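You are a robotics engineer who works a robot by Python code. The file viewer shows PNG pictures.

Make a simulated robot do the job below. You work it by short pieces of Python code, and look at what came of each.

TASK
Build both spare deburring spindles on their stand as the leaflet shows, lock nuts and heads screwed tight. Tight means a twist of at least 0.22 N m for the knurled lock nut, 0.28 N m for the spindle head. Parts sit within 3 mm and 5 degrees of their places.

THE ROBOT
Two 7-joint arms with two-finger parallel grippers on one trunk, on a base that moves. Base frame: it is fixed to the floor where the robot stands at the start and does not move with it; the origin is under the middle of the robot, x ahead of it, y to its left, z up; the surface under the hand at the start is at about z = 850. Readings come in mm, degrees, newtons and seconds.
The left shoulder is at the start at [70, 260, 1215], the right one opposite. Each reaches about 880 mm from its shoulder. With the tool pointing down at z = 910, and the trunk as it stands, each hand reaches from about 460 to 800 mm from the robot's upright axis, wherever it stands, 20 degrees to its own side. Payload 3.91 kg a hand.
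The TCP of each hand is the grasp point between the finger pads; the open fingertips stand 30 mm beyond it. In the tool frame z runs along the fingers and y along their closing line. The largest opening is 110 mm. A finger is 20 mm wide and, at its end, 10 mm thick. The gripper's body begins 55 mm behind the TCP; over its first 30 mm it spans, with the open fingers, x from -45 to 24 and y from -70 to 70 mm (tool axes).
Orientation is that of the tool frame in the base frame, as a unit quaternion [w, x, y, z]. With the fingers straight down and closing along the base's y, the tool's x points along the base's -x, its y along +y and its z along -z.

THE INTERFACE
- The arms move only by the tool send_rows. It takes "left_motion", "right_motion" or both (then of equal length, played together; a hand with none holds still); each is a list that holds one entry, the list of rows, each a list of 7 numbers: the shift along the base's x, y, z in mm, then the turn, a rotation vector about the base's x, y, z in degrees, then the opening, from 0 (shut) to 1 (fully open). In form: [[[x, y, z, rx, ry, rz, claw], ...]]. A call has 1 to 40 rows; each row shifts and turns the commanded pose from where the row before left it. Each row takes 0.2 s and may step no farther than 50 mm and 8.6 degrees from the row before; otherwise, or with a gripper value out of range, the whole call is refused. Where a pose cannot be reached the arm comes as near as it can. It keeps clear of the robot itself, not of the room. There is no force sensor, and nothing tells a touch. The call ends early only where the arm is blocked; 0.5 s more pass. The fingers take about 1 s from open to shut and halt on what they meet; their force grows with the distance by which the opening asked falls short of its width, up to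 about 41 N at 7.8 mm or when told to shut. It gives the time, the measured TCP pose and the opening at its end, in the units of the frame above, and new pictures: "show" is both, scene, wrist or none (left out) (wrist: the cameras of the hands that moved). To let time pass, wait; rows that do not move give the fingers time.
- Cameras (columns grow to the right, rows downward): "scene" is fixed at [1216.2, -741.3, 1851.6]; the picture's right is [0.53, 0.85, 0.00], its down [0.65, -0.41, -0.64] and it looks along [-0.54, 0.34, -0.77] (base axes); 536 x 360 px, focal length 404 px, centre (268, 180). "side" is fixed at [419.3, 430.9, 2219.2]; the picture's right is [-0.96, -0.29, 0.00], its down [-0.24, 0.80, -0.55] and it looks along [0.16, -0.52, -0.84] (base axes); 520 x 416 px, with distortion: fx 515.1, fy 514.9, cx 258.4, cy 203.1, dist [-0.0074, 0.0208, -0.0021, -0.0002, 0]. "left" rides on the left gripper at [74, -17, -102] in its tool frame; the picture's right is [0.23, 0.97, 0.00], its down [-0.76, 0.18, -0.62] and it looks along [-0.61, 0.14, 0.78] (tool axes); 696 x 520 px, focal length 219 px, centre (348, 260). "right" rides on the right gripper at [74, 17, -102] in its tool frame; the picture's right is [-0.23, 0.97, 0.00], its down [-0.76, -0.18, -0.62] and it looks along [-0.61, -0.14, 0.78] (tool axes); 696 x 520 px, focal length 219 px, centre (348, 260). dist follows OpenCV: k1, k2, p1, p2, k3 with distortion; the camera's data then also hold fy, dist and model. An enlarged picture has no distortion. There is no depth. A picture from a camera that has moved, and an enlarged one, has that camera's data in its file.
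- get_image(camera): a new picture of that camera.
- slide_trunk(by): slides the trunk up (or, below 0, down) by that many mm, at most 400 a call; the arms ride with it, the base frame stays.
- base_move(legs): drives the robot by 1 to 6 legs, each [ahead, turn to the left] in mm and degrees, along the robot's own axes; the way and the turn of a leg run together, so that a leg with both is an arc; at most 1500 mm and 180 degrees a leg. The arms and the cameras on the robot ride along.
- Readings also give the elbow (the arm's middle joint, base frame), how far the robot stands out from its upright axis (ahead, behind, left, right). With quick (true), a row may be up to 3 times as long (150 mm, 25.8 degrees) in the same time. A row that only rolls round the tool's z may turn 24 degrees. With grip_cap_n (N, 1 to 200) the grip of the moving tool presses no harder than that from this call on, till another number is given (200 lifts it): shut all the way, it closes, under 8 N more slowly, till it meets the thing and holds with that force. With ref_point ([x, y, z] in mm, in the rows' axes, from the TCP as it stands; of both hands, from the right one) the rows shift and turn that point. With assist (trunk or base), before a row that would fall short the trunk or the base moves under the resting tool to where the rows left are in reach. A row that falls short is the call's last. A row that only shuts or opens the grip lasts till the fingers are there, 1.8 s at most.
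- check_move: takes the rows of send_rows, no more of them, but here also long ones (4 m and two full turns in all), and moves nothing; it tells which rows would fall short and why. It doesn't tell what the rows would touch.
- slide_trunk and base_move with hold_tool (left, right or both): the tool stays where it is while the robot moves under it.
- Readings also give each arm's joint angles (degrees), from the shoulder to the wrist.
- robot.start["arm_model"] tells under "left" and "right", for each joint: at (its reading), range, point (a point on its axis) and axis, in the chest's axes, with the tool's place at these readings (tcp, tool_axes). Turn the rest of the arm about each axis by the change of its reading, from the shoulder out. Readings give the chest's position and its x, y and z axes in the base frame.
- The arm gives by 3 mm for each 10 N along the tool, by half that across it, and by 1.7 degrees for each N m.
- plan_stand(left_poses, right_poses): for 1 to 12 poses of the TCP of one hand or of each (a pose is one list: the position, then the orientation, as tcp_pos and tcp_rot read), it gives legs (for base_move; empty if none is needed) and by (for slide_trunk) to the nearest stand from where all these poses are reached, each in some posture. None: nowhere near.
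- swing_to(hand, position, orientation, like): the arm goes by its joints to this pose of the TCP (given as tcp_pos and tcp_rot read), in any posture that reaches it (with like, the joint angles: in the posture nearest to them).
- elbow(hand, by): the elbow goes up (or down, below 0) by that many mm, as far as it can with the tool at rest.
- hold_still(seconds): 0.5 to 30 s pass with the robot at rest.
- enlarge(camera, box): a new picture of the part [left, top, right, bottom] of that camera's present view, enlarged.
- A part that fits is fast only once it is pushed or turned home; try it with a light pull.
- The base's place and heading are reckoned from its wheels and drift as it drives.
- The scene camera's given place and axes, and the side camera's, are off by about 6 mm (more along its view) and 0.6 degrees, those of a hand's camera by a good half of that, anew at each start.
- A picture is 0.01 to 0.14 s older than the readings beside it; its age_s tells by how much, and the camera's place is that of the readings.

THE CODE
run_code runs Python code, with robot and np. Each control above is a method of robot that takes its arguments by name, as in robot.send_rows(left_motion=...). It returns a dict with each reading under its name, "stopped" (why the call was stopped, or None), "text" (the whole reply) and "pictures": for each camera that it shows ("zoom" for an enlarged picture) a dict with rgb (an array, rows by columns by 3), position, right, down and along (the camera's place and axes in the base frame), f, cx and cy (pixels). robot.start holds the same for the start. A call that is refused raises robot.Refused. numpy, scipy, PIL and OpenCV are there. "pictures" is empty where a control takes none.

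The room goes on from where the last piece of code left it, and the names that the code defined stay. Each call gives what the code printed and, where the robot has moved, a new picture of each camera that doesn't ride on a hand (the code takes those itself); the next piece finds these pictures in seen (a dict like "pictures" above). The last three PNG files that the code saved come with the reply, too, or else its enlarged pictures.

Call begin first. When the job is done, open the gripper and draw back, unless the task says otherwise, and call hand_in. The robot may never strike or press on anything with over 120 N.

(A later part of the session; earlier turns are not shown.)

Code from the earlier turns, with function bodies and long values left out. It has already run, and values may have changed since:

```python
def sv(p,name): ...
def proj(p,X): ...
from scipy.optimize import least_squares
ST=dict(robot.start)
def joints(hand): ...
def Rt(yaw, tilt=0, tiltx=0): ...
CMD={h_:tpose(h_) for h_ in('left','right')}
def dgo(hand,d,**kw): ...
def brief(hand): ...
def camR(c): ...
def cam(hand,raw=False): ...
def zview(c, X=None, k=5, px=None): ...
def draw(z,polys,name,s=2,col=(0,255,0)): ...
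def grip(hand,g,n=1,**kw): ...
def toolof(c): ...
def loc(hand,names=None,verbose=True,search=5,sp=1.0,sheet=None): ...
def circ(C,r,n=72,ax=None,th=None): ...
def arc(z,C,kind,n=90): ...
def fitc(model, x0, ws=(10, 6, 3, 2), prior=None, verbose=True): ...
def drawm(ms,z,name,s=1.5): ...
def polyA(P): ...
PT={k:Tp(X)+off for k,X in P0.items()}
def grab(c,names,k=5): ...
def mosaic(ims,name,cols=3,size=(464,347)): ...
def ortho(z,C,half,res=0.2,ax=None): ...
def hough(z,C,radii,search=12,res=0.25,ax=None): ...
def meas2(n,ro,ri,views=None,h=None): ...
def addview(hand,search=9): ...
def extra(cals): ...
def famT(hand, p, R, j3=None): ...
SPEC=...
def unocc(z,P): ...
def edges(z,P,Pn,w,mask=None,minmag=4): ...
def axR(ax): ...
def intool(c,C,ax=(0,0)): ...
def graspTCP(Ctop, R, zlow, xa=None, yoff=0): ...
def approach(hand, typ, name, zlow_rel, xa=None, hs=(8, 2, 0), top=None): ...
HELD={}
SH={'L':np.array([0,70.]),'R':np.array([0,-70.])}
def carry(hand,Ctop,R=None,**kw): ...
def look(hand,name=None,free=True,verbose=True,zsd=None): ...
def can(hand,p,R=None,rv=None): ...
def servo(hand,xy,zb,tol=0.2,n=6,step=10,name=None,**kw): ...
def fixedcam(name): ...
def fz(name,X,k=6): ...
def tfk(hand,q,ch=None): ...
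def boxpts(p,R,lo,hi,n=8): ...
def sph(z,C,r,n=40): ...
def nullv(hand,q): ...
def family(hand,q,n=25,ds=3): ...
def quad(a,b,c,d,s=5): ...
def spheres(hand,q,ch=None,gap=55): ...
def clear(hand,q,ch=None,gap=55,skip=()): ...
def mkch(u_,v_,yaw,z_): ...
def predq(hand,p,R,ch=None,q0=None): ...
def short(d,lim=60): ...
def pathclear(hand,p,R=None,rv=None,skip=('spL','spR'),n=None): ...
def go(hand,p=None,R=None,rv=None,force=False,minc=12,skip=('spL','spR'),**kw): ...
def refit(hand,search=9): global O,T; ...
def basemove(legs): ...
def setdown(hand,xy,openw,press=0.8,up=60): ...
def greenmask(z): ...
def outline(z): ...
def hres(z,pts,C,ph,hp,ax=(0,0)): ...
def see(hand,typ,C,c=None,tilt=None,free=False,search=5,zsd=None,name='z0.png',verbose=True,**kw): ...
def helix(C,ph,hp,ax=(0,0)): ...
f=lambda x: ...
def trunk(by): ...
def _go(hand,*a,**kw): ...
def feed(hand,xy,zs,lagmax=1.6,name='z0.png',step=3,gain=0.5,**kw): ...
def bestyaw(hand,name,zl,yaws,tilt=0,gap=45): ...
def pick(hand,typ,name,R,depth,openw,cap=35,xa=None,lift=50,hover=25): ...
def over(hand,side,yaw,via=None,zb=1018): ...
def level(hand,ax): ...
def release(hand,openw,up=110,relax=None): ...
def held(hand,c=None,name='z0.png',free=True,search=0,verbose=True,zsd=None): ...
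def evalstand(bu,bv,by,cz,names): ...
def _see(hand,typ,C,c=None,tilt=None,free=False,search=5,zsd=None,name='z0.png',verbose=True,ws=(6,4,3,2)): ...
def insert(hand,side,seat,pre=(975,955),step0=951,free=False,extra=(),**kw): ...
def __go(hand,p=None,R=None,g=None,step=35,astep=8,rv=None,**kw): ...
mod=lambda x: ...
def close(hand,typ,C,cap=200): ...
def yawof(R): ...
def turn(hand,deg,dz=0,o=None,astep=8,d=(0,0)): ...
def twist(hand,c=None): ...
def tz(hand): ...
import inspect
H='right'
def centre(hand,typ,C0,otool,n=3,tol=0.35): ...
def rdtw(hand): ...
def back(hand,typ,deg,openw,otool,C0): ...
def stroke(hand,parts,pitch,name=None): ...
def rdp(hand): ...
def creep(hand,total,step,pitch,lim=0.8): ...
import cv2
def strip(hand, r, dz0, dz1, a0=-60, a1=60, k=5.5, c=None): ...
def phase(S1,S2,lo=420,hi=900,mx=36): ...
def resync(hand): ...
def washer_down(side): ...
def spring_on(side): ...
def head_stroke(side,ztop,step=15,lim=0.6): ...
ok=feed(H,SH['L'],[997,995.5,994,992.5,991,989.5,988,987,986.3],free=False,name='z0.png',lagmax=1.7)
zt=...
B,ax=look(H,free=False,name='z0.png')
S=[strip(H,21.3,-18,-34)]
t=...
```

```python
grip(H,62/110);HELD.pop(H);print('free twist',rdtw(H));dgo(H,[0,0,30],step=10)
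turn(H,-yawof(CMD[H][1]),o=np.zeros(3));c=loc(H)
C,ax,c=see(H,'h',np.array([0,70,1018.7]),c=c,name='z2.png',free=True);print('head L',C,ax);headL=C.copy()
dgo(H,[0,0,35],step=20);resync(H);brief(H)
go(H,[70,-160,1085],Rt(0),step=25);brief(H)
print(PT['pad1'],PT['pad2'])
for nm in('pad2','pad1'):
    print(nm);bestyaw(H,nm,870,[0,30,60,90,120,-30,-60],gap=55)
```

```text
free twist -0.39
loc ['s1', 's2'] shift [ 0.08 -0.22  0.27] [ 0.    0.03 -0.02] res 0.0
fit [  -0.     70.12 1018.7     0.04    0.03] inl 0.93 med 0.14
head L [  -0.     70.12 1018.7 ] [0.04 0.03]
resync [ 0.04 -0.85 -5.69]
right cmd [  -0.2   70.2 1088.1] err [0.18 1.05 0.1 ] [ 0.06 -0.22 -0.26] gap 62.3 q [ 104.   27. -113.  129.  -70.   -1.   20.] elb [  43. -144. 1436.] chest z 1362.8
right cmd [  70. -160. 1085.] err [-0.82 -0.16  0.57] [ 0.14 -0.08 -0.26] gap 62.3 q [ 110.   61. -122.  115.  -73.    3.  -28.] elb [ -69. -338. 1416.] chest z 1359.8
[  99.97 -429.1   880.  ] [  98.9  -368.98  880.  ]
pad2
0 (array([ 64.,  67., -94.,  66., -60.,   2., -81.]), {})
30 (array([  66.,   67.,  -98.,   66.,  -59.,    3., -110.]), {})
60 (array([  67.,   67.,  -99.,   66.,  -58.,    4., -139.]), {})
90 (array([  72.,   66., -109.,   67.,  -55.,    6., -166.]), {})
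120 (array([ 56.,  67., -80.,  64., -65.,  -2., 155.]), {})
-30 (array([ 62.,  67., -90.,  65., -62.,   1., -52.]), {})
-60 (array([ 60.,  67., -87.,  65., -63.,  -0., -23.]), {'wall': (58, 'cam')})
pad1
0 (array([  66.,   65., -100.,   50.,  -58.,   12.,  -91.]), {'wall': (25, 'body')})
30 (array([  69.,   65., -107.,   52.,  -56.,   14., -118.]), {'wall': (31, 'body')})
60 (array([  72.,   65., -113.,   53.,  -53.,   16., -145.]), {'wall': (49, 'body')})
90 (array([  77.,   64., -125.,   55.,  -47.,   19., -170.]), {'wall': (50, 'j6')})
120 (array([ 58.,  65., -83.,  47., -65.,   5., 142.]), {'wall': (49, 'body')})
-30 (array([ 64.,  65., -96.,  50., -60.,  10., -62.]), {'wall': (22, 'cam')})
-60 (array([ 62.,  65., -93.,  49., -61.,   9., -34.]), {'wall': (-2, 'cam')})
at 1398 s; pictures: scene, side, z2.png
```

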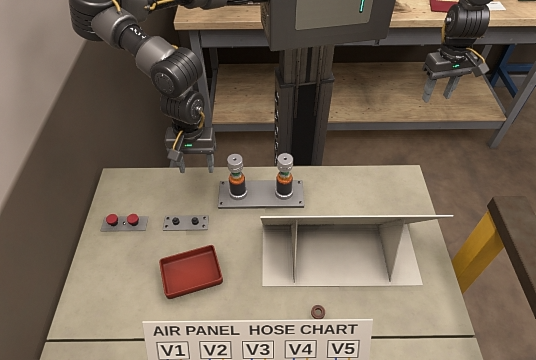

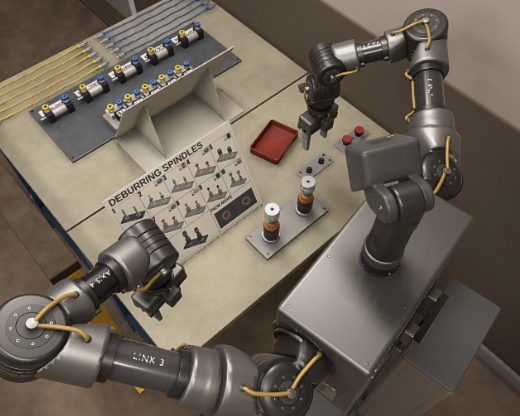

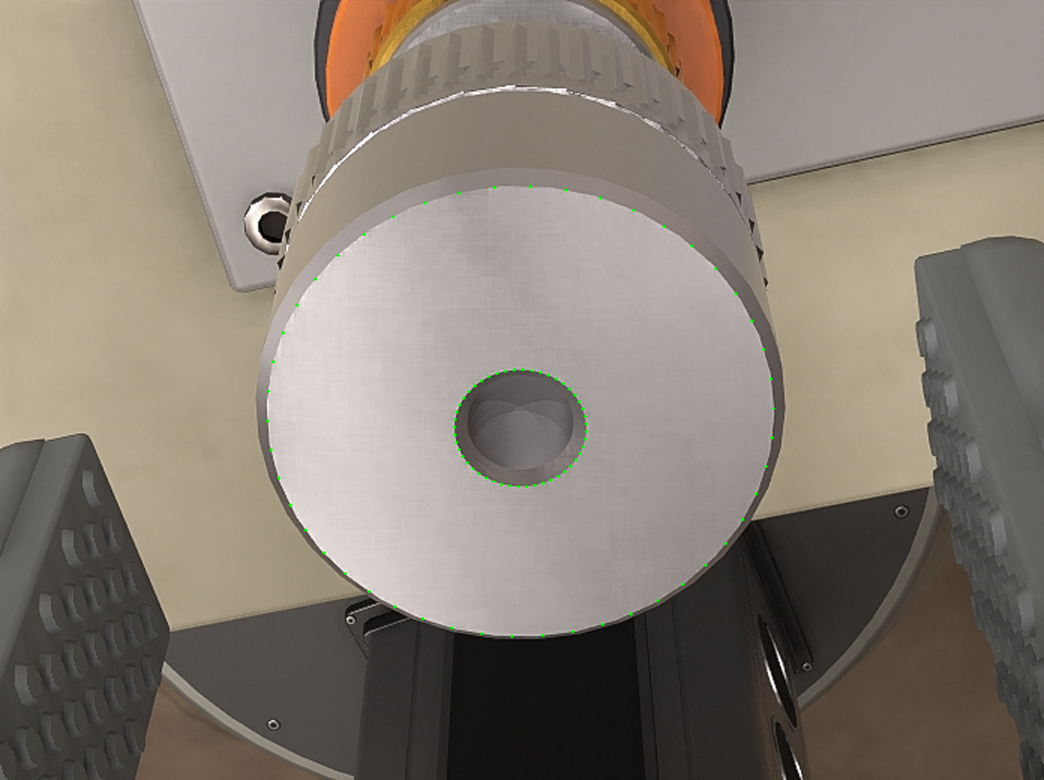

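```python
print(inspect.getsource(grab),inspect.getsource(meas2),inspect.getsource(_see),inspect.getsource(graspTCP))
go(H,[100,-270,1000],Rt(30),step=25);go(H,[100,-290,920],Rt(60),step=20);brief(H)
c=loc(H);z1=zview(c,PT['pad2']-[0,0,5],5.5);z2=zview(c,PT['pad1']-[0,0,5],6);sv(z1['rgb'],'z0.png');sv(z2['rgb'],'z1.png');sv(c['rgb'],'z2.png')
PV=[(z1,z2)]
```

```text
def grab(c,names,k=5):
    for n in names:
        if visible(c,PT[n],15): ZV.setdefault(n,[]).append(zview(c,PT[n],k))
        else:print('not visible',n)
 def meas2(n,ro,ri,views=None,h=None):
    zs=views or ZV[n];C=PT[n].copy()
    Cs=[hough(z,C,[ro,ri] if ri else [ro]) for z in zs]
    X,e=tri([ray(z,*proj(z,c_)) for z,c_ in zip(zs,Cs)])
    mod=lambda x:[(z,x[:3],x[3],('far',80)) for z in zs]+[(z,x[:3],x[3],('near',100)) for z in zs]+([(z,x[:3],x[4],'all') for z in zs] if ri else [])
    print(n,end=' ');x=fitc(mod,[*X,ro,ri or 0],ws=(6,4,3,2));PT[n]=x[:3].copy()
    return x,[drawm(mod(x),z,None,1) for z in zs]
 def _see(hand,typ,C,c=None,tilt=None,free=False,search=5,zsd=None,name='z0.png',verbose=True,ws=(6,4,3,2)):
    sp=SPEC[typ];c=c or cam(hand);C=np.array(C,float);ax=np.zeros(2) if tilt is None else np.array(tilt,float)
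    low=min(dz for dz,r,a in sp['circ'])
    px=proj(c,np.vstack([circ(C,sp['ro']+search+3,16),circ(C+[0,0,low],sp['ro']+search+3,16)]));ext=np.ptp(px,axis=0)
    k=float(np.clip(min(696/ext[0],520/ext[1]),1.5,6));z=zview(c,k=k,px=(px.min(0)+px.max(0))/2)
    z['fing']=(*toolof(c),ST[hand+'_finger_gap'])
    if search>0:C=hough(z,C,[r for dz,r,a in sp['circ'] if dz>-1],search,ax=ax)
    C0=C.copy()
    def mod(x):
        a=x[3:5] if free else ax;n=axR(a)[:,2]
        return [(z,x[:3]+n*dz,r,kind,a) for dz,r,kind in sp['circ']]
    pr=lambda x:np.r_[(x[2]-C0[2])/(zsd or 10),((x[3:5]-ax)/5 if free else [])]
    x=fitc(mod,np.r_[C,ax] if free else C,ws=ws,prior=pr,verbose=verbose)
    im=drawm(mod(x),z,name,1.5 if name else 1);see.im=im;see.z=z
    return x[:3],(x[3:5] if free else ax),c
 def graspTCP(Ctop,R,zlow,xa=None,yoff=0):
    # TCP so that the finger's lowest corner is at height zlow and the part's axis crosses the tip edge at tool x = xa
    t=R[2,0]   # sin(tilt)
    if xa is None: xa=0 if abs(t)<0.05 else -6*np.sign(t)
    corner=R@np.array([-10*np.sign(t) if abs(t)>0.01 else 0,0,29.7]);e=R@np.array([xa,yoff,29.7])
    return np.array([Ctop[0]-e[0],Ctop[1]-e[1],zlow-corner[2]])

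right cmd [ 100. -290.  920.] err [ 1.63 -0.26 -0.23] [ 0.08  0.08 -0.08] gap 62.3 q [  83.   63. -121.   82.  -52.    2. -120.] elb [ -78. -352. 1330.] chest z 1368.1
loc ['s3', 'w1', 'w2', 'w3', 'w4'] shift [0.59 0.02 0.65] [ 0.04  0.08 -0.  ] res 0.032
at 1402 s; pictures: scene, side, z0.png, z1.png, z2.png
```

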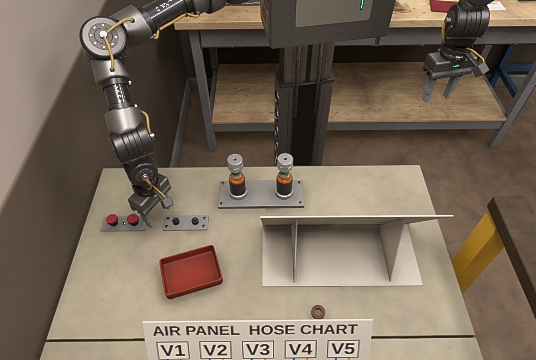

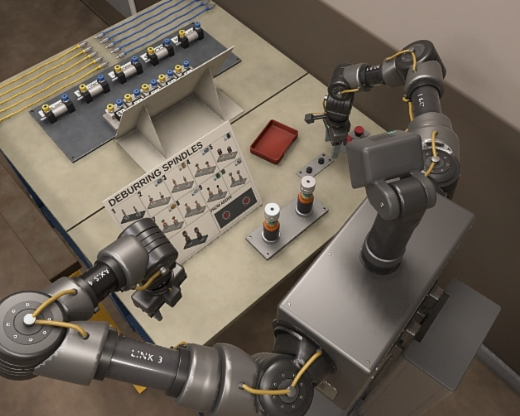

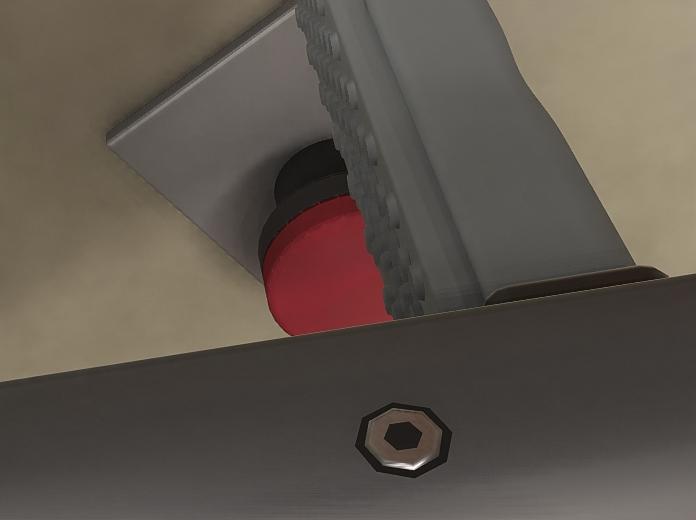

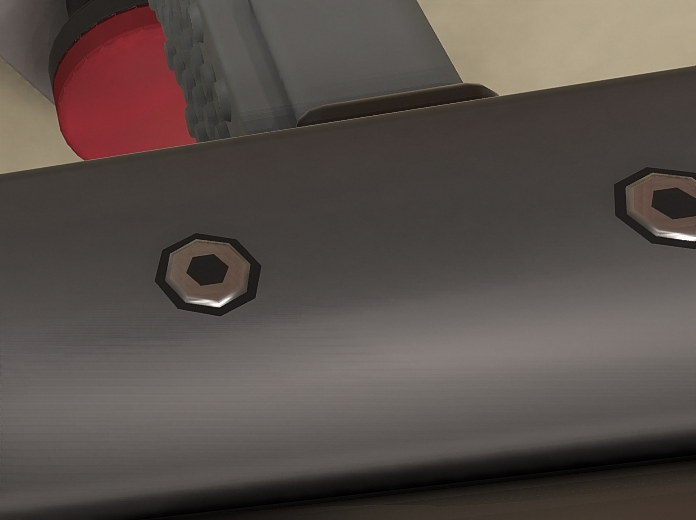

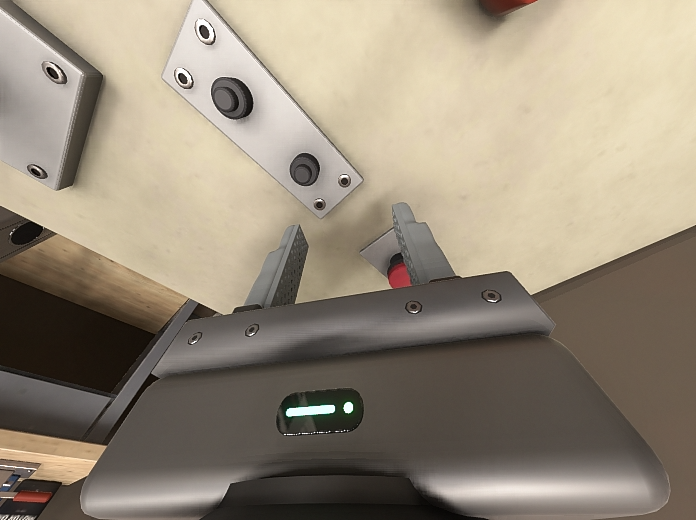

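```python
go(H,[70,-300,955],Rt(0),step=20);c=loc(H);PV=[]
z1=zview(c,PT['pad2'],5);z2=zview(c,PT['pad1'],5);sv(z1['rgb'],'z0.png');PV.append((z1,z2));ca=c
go(H,[100,-369,955],Rt(0),step=20);brief(H);c=loc(H)
z1=zview(c,PT['pad2'],5);z2=zview(c,PT['pad1'],5);sv(z1['rgb'],'z1.png');sv(z2['rgb'],'z2.png');PV.append((z1,z2))
```

```text
loc ['s1', 's3', 'w1', 'w2', 'w3', 'w4'] shift [ 0.19 -0.31  0.18] [ 0.02 -0.1  -0.06] res 0.035
right cmd [ 100. -369.  955.] err [ 2.35  1.33 -0.43] [-0.05 -0.25  0.11] gap 62.3 q [  82.   69. -114.   73.  -60.    6.  -75.] elb [-107. -371. 1337.] chest z 1368.0
loc ['s1', 'w3', 'w4'] shift [ 0.71 -0.08 -0.06] [-0.03 -0.03  0.01] res 0.011
at 1405 s; pictures: scene, side, z0.png, z1.png, z2.png
```

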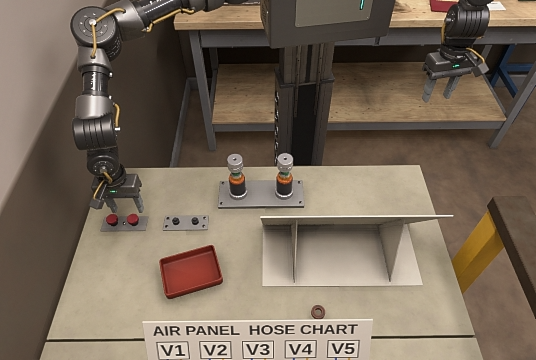

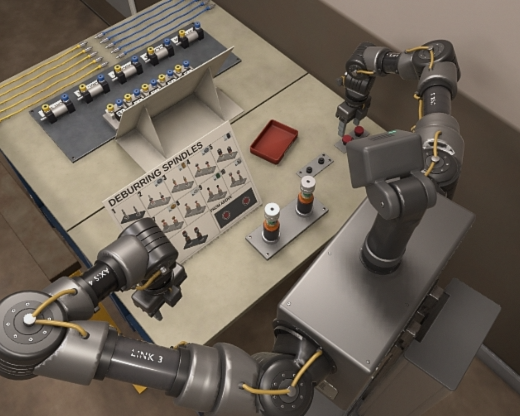

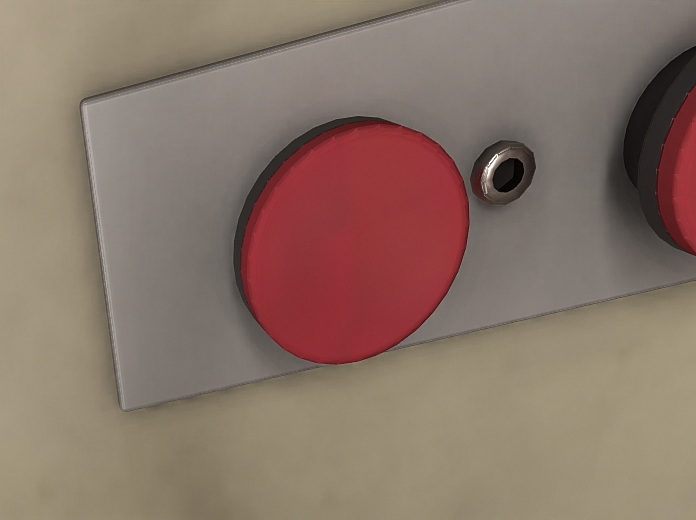

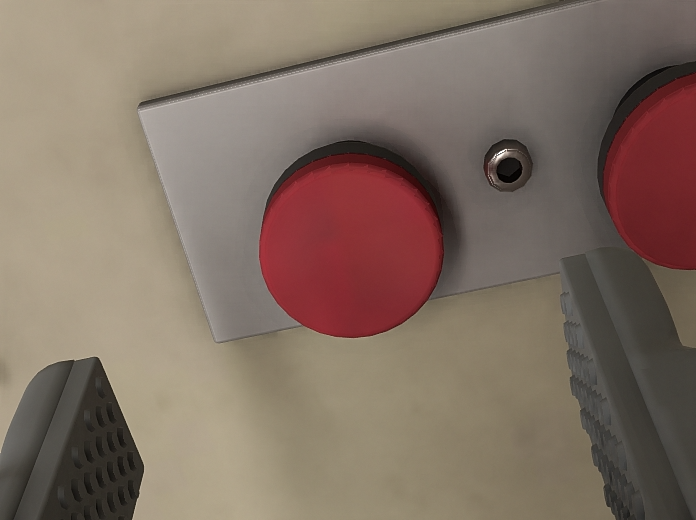

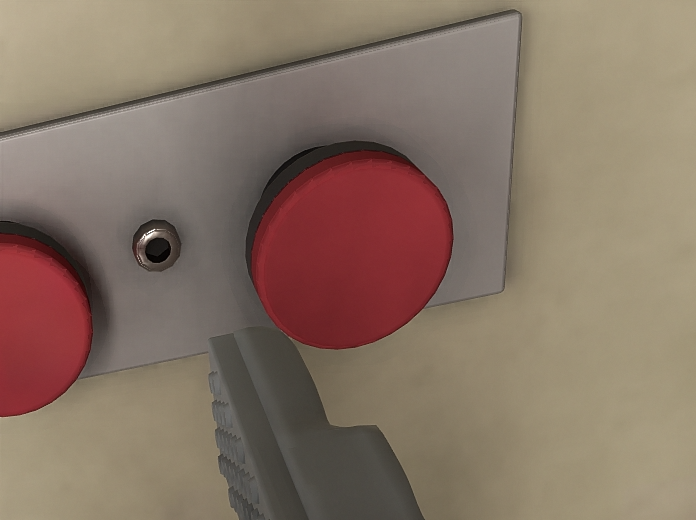

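```python
def redpts(z,seed):
    a=z['rgb'].astype(float);m=((a[...,0]-np.maximum(a[...,1],a[...,2]))>0.35*a[...,0])&(a[...,0]>45)
    n,l=cv2.connectedComponents(m.astype('u1'));k=l[int(seed[1]),int(seed[0])]
    cs,_=cv2.findContours((l==k).astype('u1'),cv2.RETR_EXTERNAL,cv2.CHAIN_APPROX_NONE);return max(cs,key=len)[:,0].astype(float)
def sil(z,pts,C,r,h):
    # signed distance (mm) of pixel rays from a short upright cylinder, top centre C
    d=np.stack([(pts[:,0]-z['cx'])/z['f'],(pts[:,1]-z['cy'])/z['f'],np.ones(len(pts))],1)@camR(z).T;o=z['position']
    A=o[:2]+d[:,:2]*((C[2]-o[2])/d[:,2])[:,None]-C[:2];Bb=o[:2]+d[:,:2]*((C[2]-h-o[2])/d[:,2])[:,None]-C[:2]
    t=np.clip(-(A*(Bb-A)).sum(1)/((Bb-A)**2).sum(1),0,1);return np.linalg.norm(A+t[:,None]*(Bb-A),axis=1)-r
for j,nm in enumerate(('pad2','pad1')):
    zs=[v[j] for v in PV];ps=[redpts(z,(348,260)) for z in zs]
    s=least_squares(lambda x:np.concatenate([sil(z,p,x[:3],x[3],x[4]) for z,p in zip(zs,ps)]),[*PT[nm],16,5],loss='cauchy',f_scale=0.15)
    print(nm,s.x.round(2),np.median(np.abs(s.fun)).round(3));PT[nm]=s.x[:3].copy()
```

```text
pad2 [ 100.16 -369.78  881.36   15.88    4.85] 0.048
pad1 [ 100.21 -429.54  881.64   15.84    4.94] 0.052
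at 1405 s; pictures: none, as the robot has not moved
```

```python
for j,nm in enumerate(('pad2','pad1')):
    zs=[v[j] for v in PV];C=PT[nm]
    for h0 in(9,10.5):
        mod=lambda x:[(z,C-[0,0,x[0]],15.88,('near',45)) for z in zs]
        x=fitc(mod,[h0],ws=(4,3,2))
    sv(drawm(mod(x),zs[1],None,1.5),'z%d.png'%j)
SPEC['pad']=dict(h=10.0,ro=16,circ=[(0,15.88,'all')])
_see_old=see
def see(hand,typ,C,c=None,tilt=None,free=False,search=5,zsd=None,name='z0.png',verbose=True,**kw):
    if typ!='pad':return _see_old(hand,typ,C,c=c,tilt=tilt,free=free,search=search,zsd=zsd,name=name,verbose=verbose,**kw)
    c=c or cam(hand);C=np.array(C,float);ax=np.zeros(2) if tilt is None else np.array(tilt,float)
    z=zview(c,C-[0,0,2],6);z['fing']=(*toolof(c),ST[hand+'_finger_gap']);pts=redpts(z,proj(z,C))
    d=np.stack([(pts[:,0]-z['cx'])/z['f'],(pts[:,1]-z['cy'])/z['f'],np.ones(len(pts))],1)@camR(z).T
    P=z['position']+d*((C[2]-2-z['position'][2])/d[:,2])[:,None];ok=np.ones(len(P),bool)
    for s_ in(z['right'],-z['right'],z['down'],-z['down']):ok&=unocc(z,P+1.2*s_)
    ok&=(pts[:,0]>3)&(pts[:,0]<692)&(pts[:,1]>3)&(pts[:,1]<516);pts=pts[ok]
    s=least_squares(lambda x:np.r_[sil(z,pts,x,15.87,4.9),(x[2]-C[2])*0.05],C,loss='cauchy',f_scale=0.15);fitc.q=(np.abs(s.fun)<0.15).mean()
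    if verbose:print('pad',s.x.round(2),'inl',round(fitc.q,2),len(pts))
    see.im=draw(z,[circ(s.x,15.87),circ(s.x-[0,0,4.9],15.87,th=arc(z,s.x,('near',80),30))],name,1.5 if name else 1);see.z=z
    return s.x,ax,c
c=loc(H);see(H,'pad',PT['pad2'],c=c,name='z2.png');see(H,'pad',PT['pad1'],c=c,name=None)
```

```text
fit [9.95] inl 0.91 med 0.3
fit [9.95] inl 0.77 med 0.31
fit [10.17] inl 0.82 med 0.24
fit [10.17] inl 0.84 med 0.22
loc ['s1', 's2', 'w3', 'w4'] shift [ 0.29 -0.14 -0.16] [ 0.05 -0.08 -0.02] res 0.071
pad [  99.93 -369.68  880.87] inl 0.95 641
pad [  99.96 -429.57  880.97] inl 1.0 626
at 1405 s; pictures: z0.png, z1.png, z2.png
```

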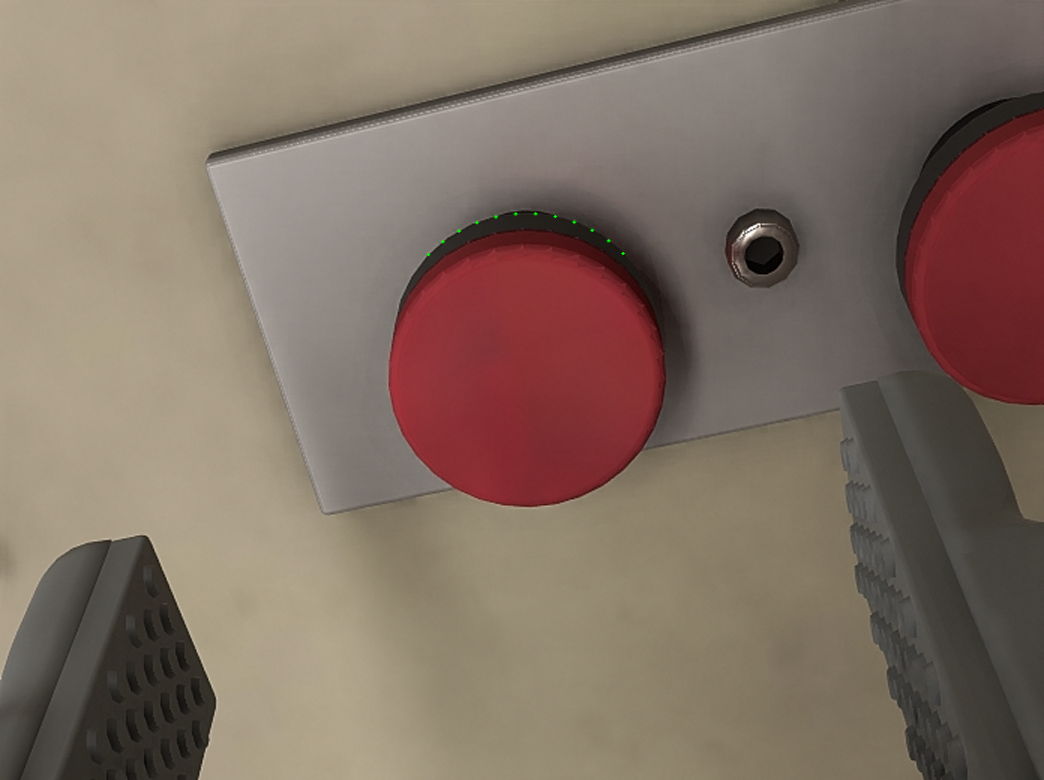

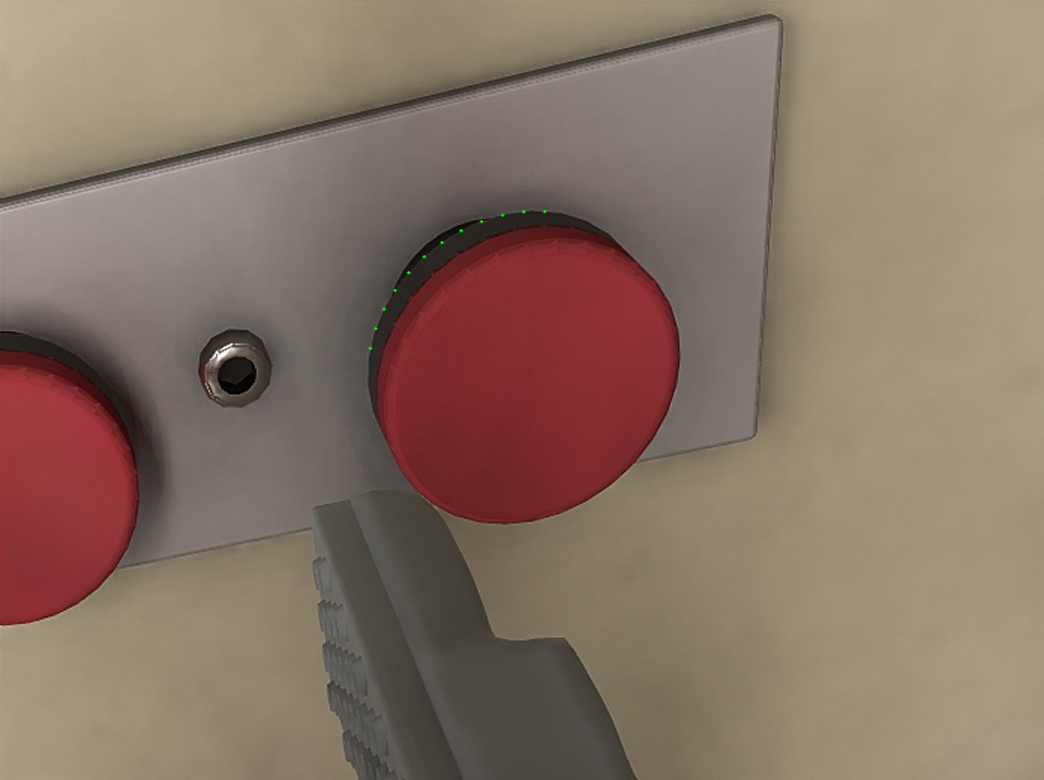

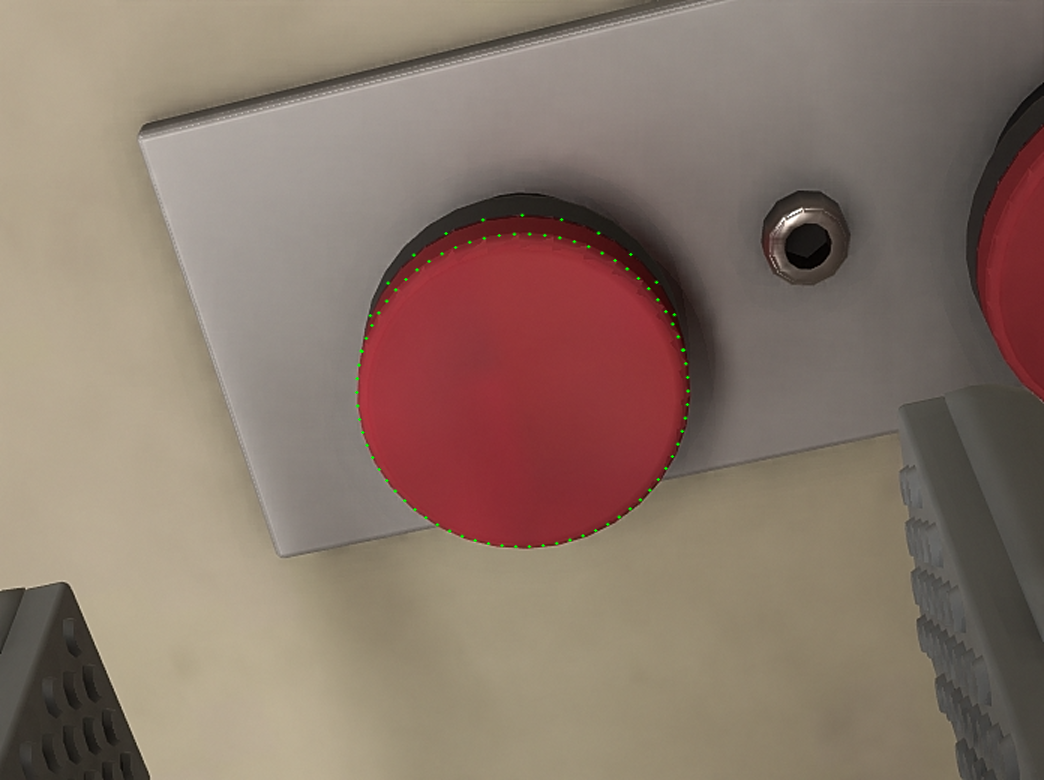

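```python
PT['pad2'][2]=881.2;PT['pad1'][2]=881.2
pick(H,'pad','pad2',Rt(0),8.3,44,cap=200,lift=4)
dgo(H,[0,0,6],step=3);held(H,name=None);dgo(H,[0,0,30],step=5);C,ax,c=held(H);brief(H)
z=fz('scene',C-[0,0,20],6);sv(cv2.resize(z['rgb'],None,fx=2,fy=2,interpolation=cv2.INTER_CUBIC),'z2.png')
```

```text
seen [ 100.1 -368.6  881.3] 0.98
 h 11.3 off [-0.53  1.03  0.6 ] part [  99.64 -369.16  881.5 ] q 0.91
 h 3 off [-0.11 -0.82 -0.1 ] part [  99.9  -369.65  880.42] q 0.83
 h 0 off [ 0.01  0.39 -0.14] part [  99.73 -368.06  881.23] q 0.9
closed gap 30.6 in tool [-0.12 -0.2  21.14] tilt [0. 0.] q 0.84 top [  98.6 -368.2  881.7]
held top [  99.43 -368.03  885.19] tilt [-0.04  0.02] in tool [-0.07 -0.18 21.08] slip [ 0.05  0.02 -0.06] q 0.84 gap 30.6
right cmd [  98.  -369.1  906.5] err [ 1.54  0.87 -0.56] [-0.08 -0.14 -0.26] gap 30.6 q [  75.   66. -112.   68.  -54.    7.  -75.] elb [ -96. -363. 1304.] chest z 1364.6
held top [  99.91 -368.94  891.96] tilt [ 0.02 -0.01] in tool [ 0.   -0.15 21.  ] slip [ 0.07  0.02 -0.09] q 0.82 gap 30.6
held top [  99.83 -368.03  921.47] tilt [-0.02  0.07] in tool [ 0.01 -0.14 20.97] slip [ 0.    0.01 -0.02] q 0.83 gap 30.6
right cmd [  98.  -369.1  942.5] err [-0.3   0.43  0.04] [ 0.03 -0.11 -0.26] gap 30.6 q [  80.   69. -111.   72.  -59.    6.  -75.] elb [-107. -371. 1322.] chest z 1365.1
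at 1412 s; pictures: scene, side, z1.png, z0.png, z2.png
```

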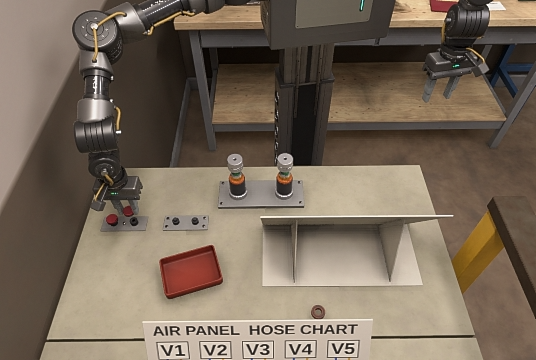

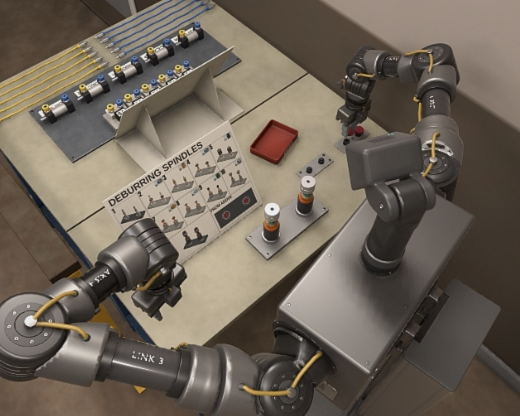

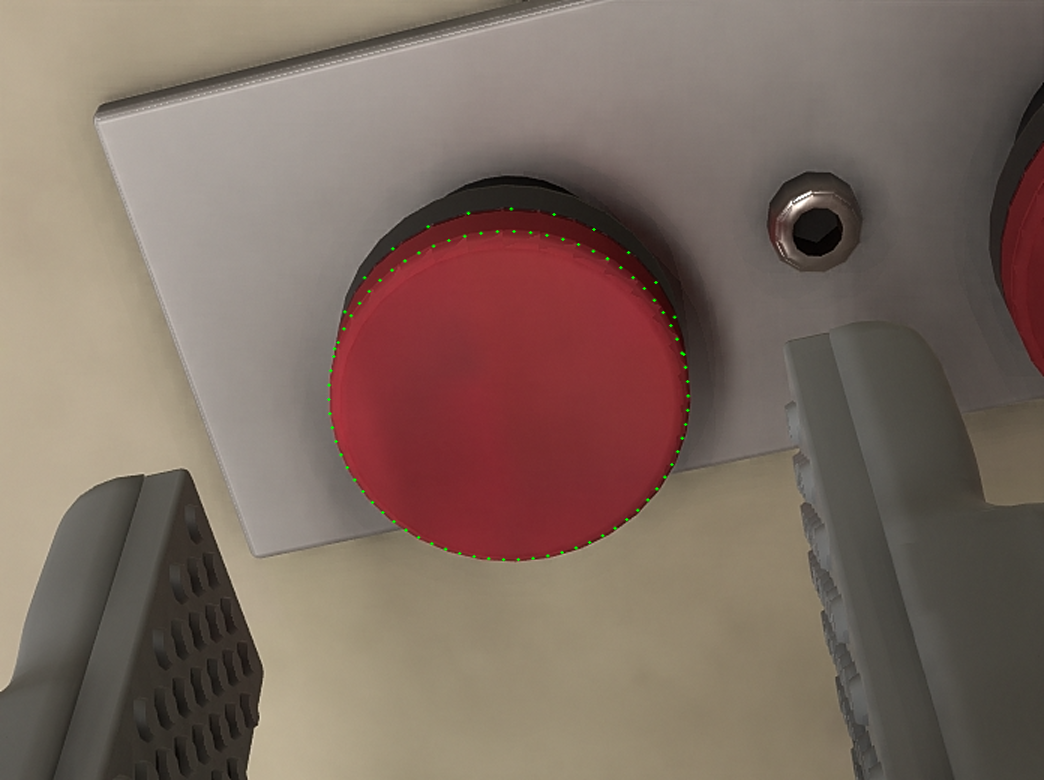

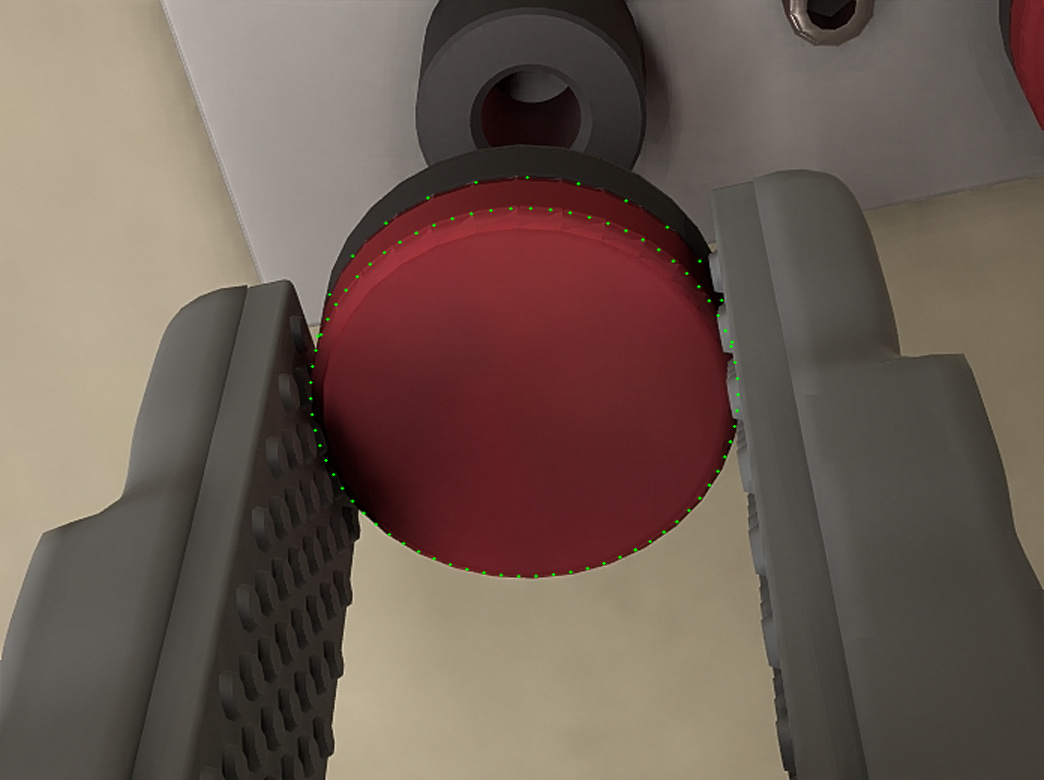

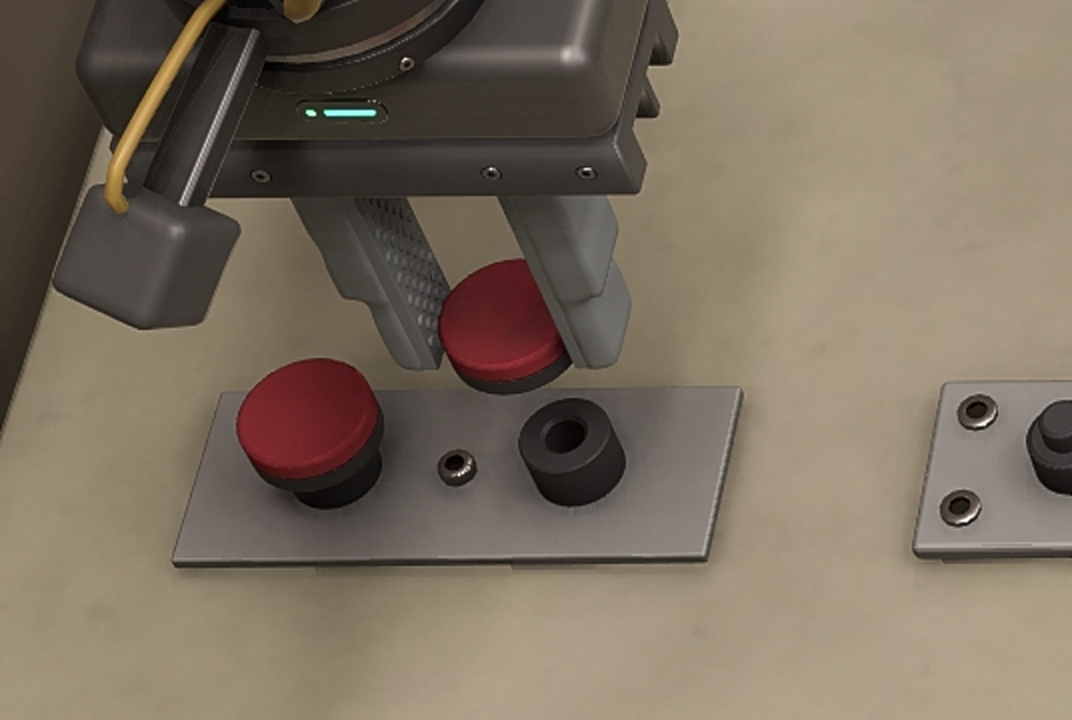

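```python
carry(H,[100,-260,990],step=18)
carry(H,[85,-180,1072],step=18);brief(H)
carry(H,[0,70,1072],step=18);brief(H)
B,ax=servo(H,SH['L'],1045,n=3,name=None)
B,ax=servo(H,SH['L'],1038,n=6,tol=0.2,name='z0.png')
z=fz('scene',np.array([0,70,1025.]),6);sv(cv2.resize(z['rgb'],None,fx=2,fy=2,interpolation=cv2.INTER_CUBIC),'z2.png')
```

```text
right cmd [  85.  -180.1 1093. ] err [ 1.95  0.53 -0.71] [ 0.03 -0.11 -0.15] gap 30.6 q [ 111.   62. -121.  111.  -75.    4.  -34.] elb [ -73. -343. 1419.] chest z 1361.7
right cmd [  -0.    69.9 1093. ] err [ 2.24 -1.    0.89] [ 0.03 -0.11 -0.26] gap 30.6 q [ 105.   28. -112.  130.  -70.    1.   20.] elb [  43. -150. 1442.] chest z 1362.0
 bottom [   0.42   69.32 1044.01] tilt [-0.   0.1] tool [ 0.28 -0.05 20.46] q 0.94 lm s1s2 cmd-true [-2.43  2.52 -0.48] gap 30.6
 bottom [   0.15   69.97 1045.05] tilt [0.1 0. ] tool [ 0.24 -0.09 20.55] q 0.95 lm s1s2s4 cmd-true [-2.39  2.36 -1.12] gap 30.6
 bottom [  -0.06   70.71 1038.52] tilt [-0.   0.1] tool [ 0.31 -0.05 20.41] q 0.95 lm s1s2 cmd-true [-2.24  1.55 -1.5 ] gap 30.6
 bottom [  -0.34   69.98 1038.18] tilt [-0.   0.1] tool [ 0.22 -0.09 20.58] q 0.95 lm s1s2 cmd-true [-1.98  1.91 -1.59] gap 30.6
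 bottom [   0.02   70.83 1037.13] tilt [-0.2  0.1] tool [ 0.24 -0.07 20.53] q 0.94 lm s1s2 cmd-true [-2.17  0.98 -0.57] gap 30.6
 bottom [  -0.28   70.64 1037.19] tilt [-0.2  0.1] tool [ 0.17 -0.1  20.65] q 0.93 lm s1s2 cmd-true [-1.95  0.74 -0.33] gap 30.6
 bottom [   0.37   69.34 1038.49] tilt [-0.   0.1] tool [ 0.29 -0.06 20.45] q 0.94 lm s1s2 cmd-true [-2.34  1.72 -1.01] gap 30.6
 bottom [  -0.57   69.45 1038.2 ] tilt [-0.1  0.1] tool [ 0.24 -0.08 20.54] q 0.95 lm s1s2 cmd-true [-1.63  1.97 -1.07] gap 30.6
at 1425 s; pictures: scene, side, z0.png, z2.png
```

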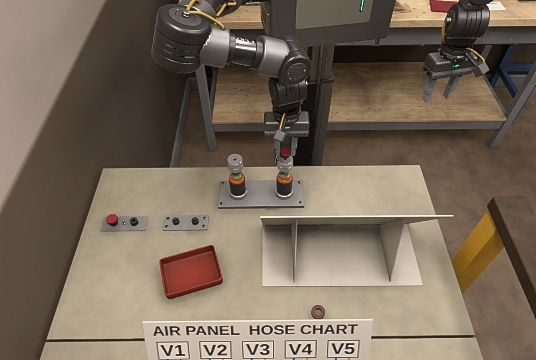

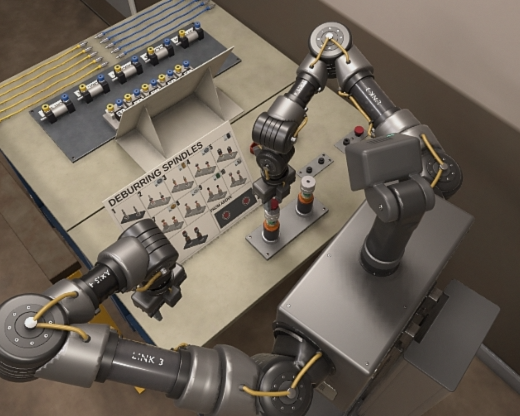

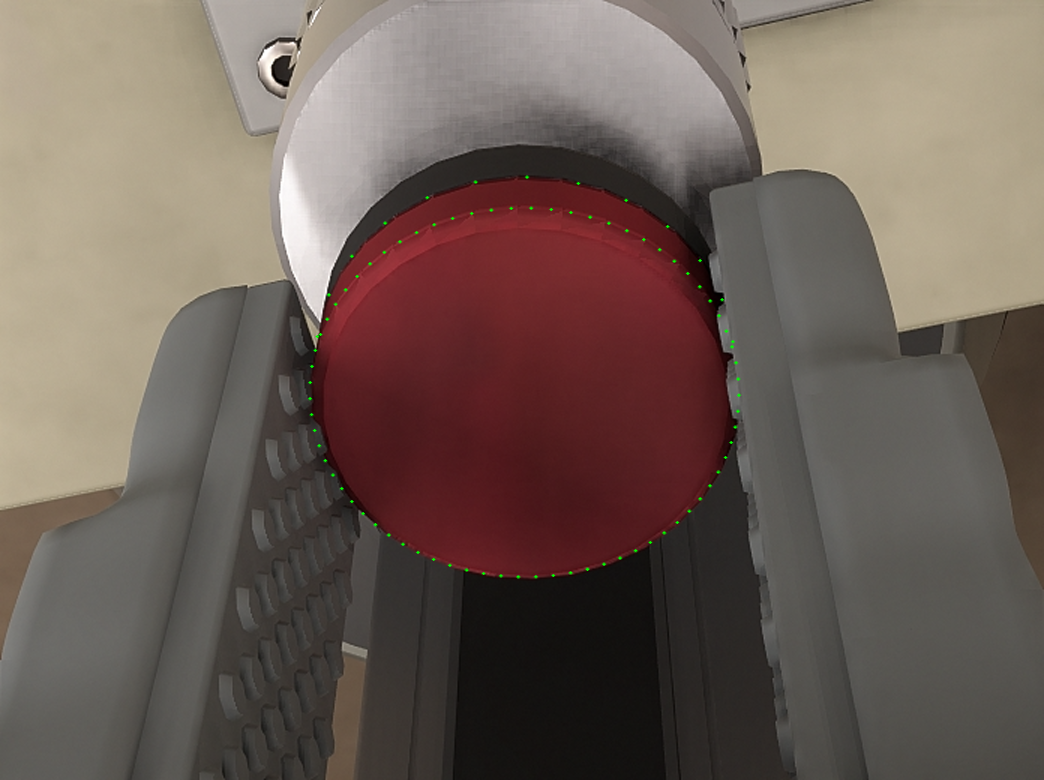

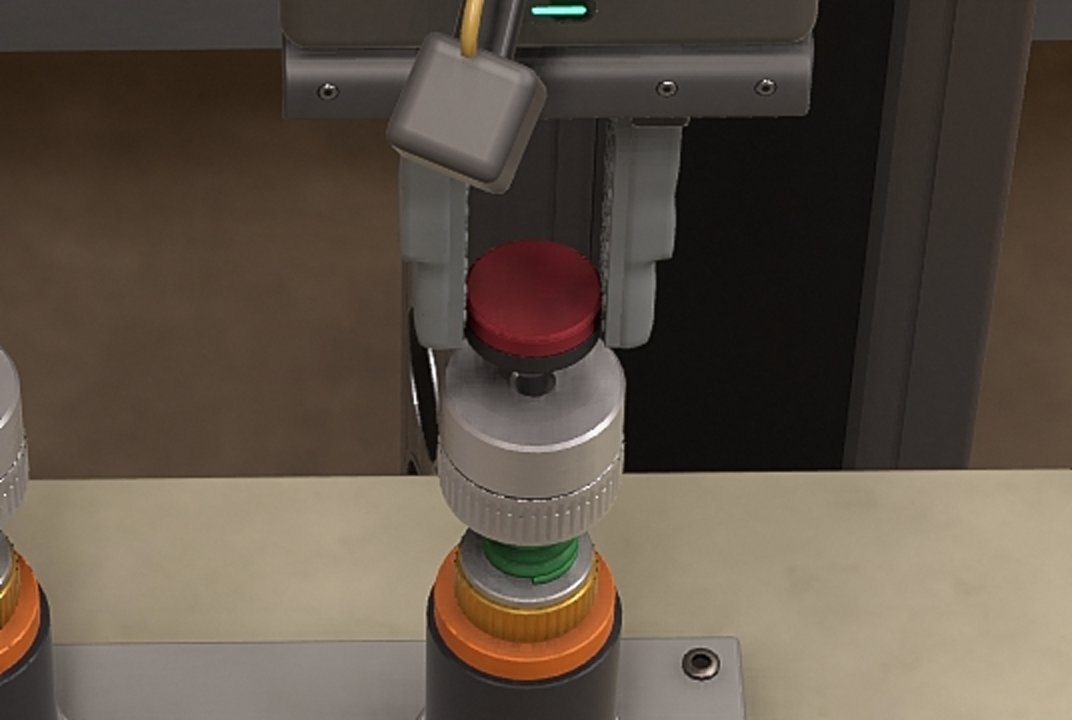

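```python
B,ax=servo(H,SH['L'],1036.5,n=3,tol=0.25,name=None)
ok=feed(H,SH['L'],[1035,1033.5,1032,1030.5,1029,1027.5,1026,1024.5,1023,1021.5,1020,1019,1018,1017],free=False,name='z0.png',lagmax=1.8);print(ok)
z=fz('scene',np.array([0,70,1025.]),6);sv(cv2.resize(z['rgb'],None,fx=2,fy=2,interpolation=cv2.INTER_CUBIC),'z2.png')
```

```text
bottom [  -0.39   69.95 1036.38] tilt [-0.1  0.1] tool [ 0.22 -0.08 20.57] q 0.95 lm s1s2 cmd-true [-1.48  1.76 -0.87] gap 30.6
 bottom [  -0.09   70.15 1036.16] tilt [-0.1  0.1] tool [ 0.25 -0.07 20.52] q 0.94 lm s1s2 cmd-true [-1.55  1.58 -0.55] gap 30.6
 bottom [  -0.33   70.4  1034.64] tilt [-0.2  0.1] tool [ 0.21 -0.08 20.59] q 0.94 lm s1s2 cmd-true [-1.28  1.21 -0.3 ] gap 30.6
 bottom [   0.11   70.35 1033.42] tilt [-0.1  0.1] tool [ 0.24 -0.07 20.54] q 0.94 lm s1s2 cmd-true [-1.54  1.09 -0.53] gap 30.6
 bottom [   0.46   69.6  1031.77] tilt [0.1 0.1] tool [ 0.25 -0.1  20.52] q 0.94 lm s1s2 cmd-true [-1.96  1.82 -0.36] gap 30.6
 bottom [   0.36   69.79 1030.81] tilt [0.1 0.1] tool [ 0.28 -0.07 20.47] q 0.95 lm s1s2 cmd-true [-2.03  1.77 -0.85] gap 30.6
 bottom [   0.33   69.92 1028.57] tilt [-0.1  0.1] tool [ 0.19 -0.1  20.62] q 0.94 lm s1s2 cmd-true [-2.28  1.71 -0.26] gap 30.6
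 bottom [   0.43   69.63 1027.69] tilt [-0.   0.2] tool [ 0.28 -0.06 20.47] q 0.94 lm s1s2 cmd-true [-2.49  2.02 -0.73] gap 30.6
 bottom [   0.04   69.94 1026.46] tilt [ 0. -0.] tool [ 0.19 -0.1  20.63] q 0.95 lm s1s2 cmd-true [-2.3   1.94 -1.17] gap 30.6
 bottom [  -0.21   70.18 1024.14] tilt [-0.  -0.2] tool [ 0.18 -0.1  20.68] q 0.96 lm s1s2 cmd-true [-2.02  1.72 -0.39] gap 30.6
 bottom [  -0.19   70.25 1022.64] tilt [-0.1 -0.1] tool [ 0.16 -0.11 20.69] q 0.95 lm s1s2 cmd-true [-1.99  1.53 -0.41] gap 30.6
 bottom [  -0.25   70.13 1021.6 ] tilt [-0.  -0.1] tool [ 0.16 -0.12 20.71] q 0.95 lm s1s2 cmd-true [-1.82  1.56 -0.88] gap 30.6
 bottom [  -0.01   70.14 1020.5 ] tilt [-0. -0.] tool [ 0.19 -0.1  20.64] q 0.95 lm s1s2 cmd-true [-1.94  1.48 -1.22] gap 30.6
 bottom [   0.2    69.87 1019.66] tilt [-0.   0.1] tool [ 0.19 -0.1  20.61] q 0.94 lm s1s2 cmd-true [-2.22  1.67 -1.33] gap 30.6
 bottom [   0.23   69.87 1019.63] tilt [-0.1  0. ] tool [ 0.2  -0.09 20.62] q 0.96 lm s1s2 cmd-true [-2.31  1.67 -2.32] gap 30.6
 bottom [   0.19   69.9  1019.59] tilt [-0.2  0. ] tool [ 0.18 -0.09 20.64] q 0.95 lm s1s2 cmd-true [-2.42  1.7  -3.3 ] gap 30.6
LAG 2.59 tilt [-0.2  0. ]
False
at 1433 s; pictures: scene, side, z0.png, z2.png
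```

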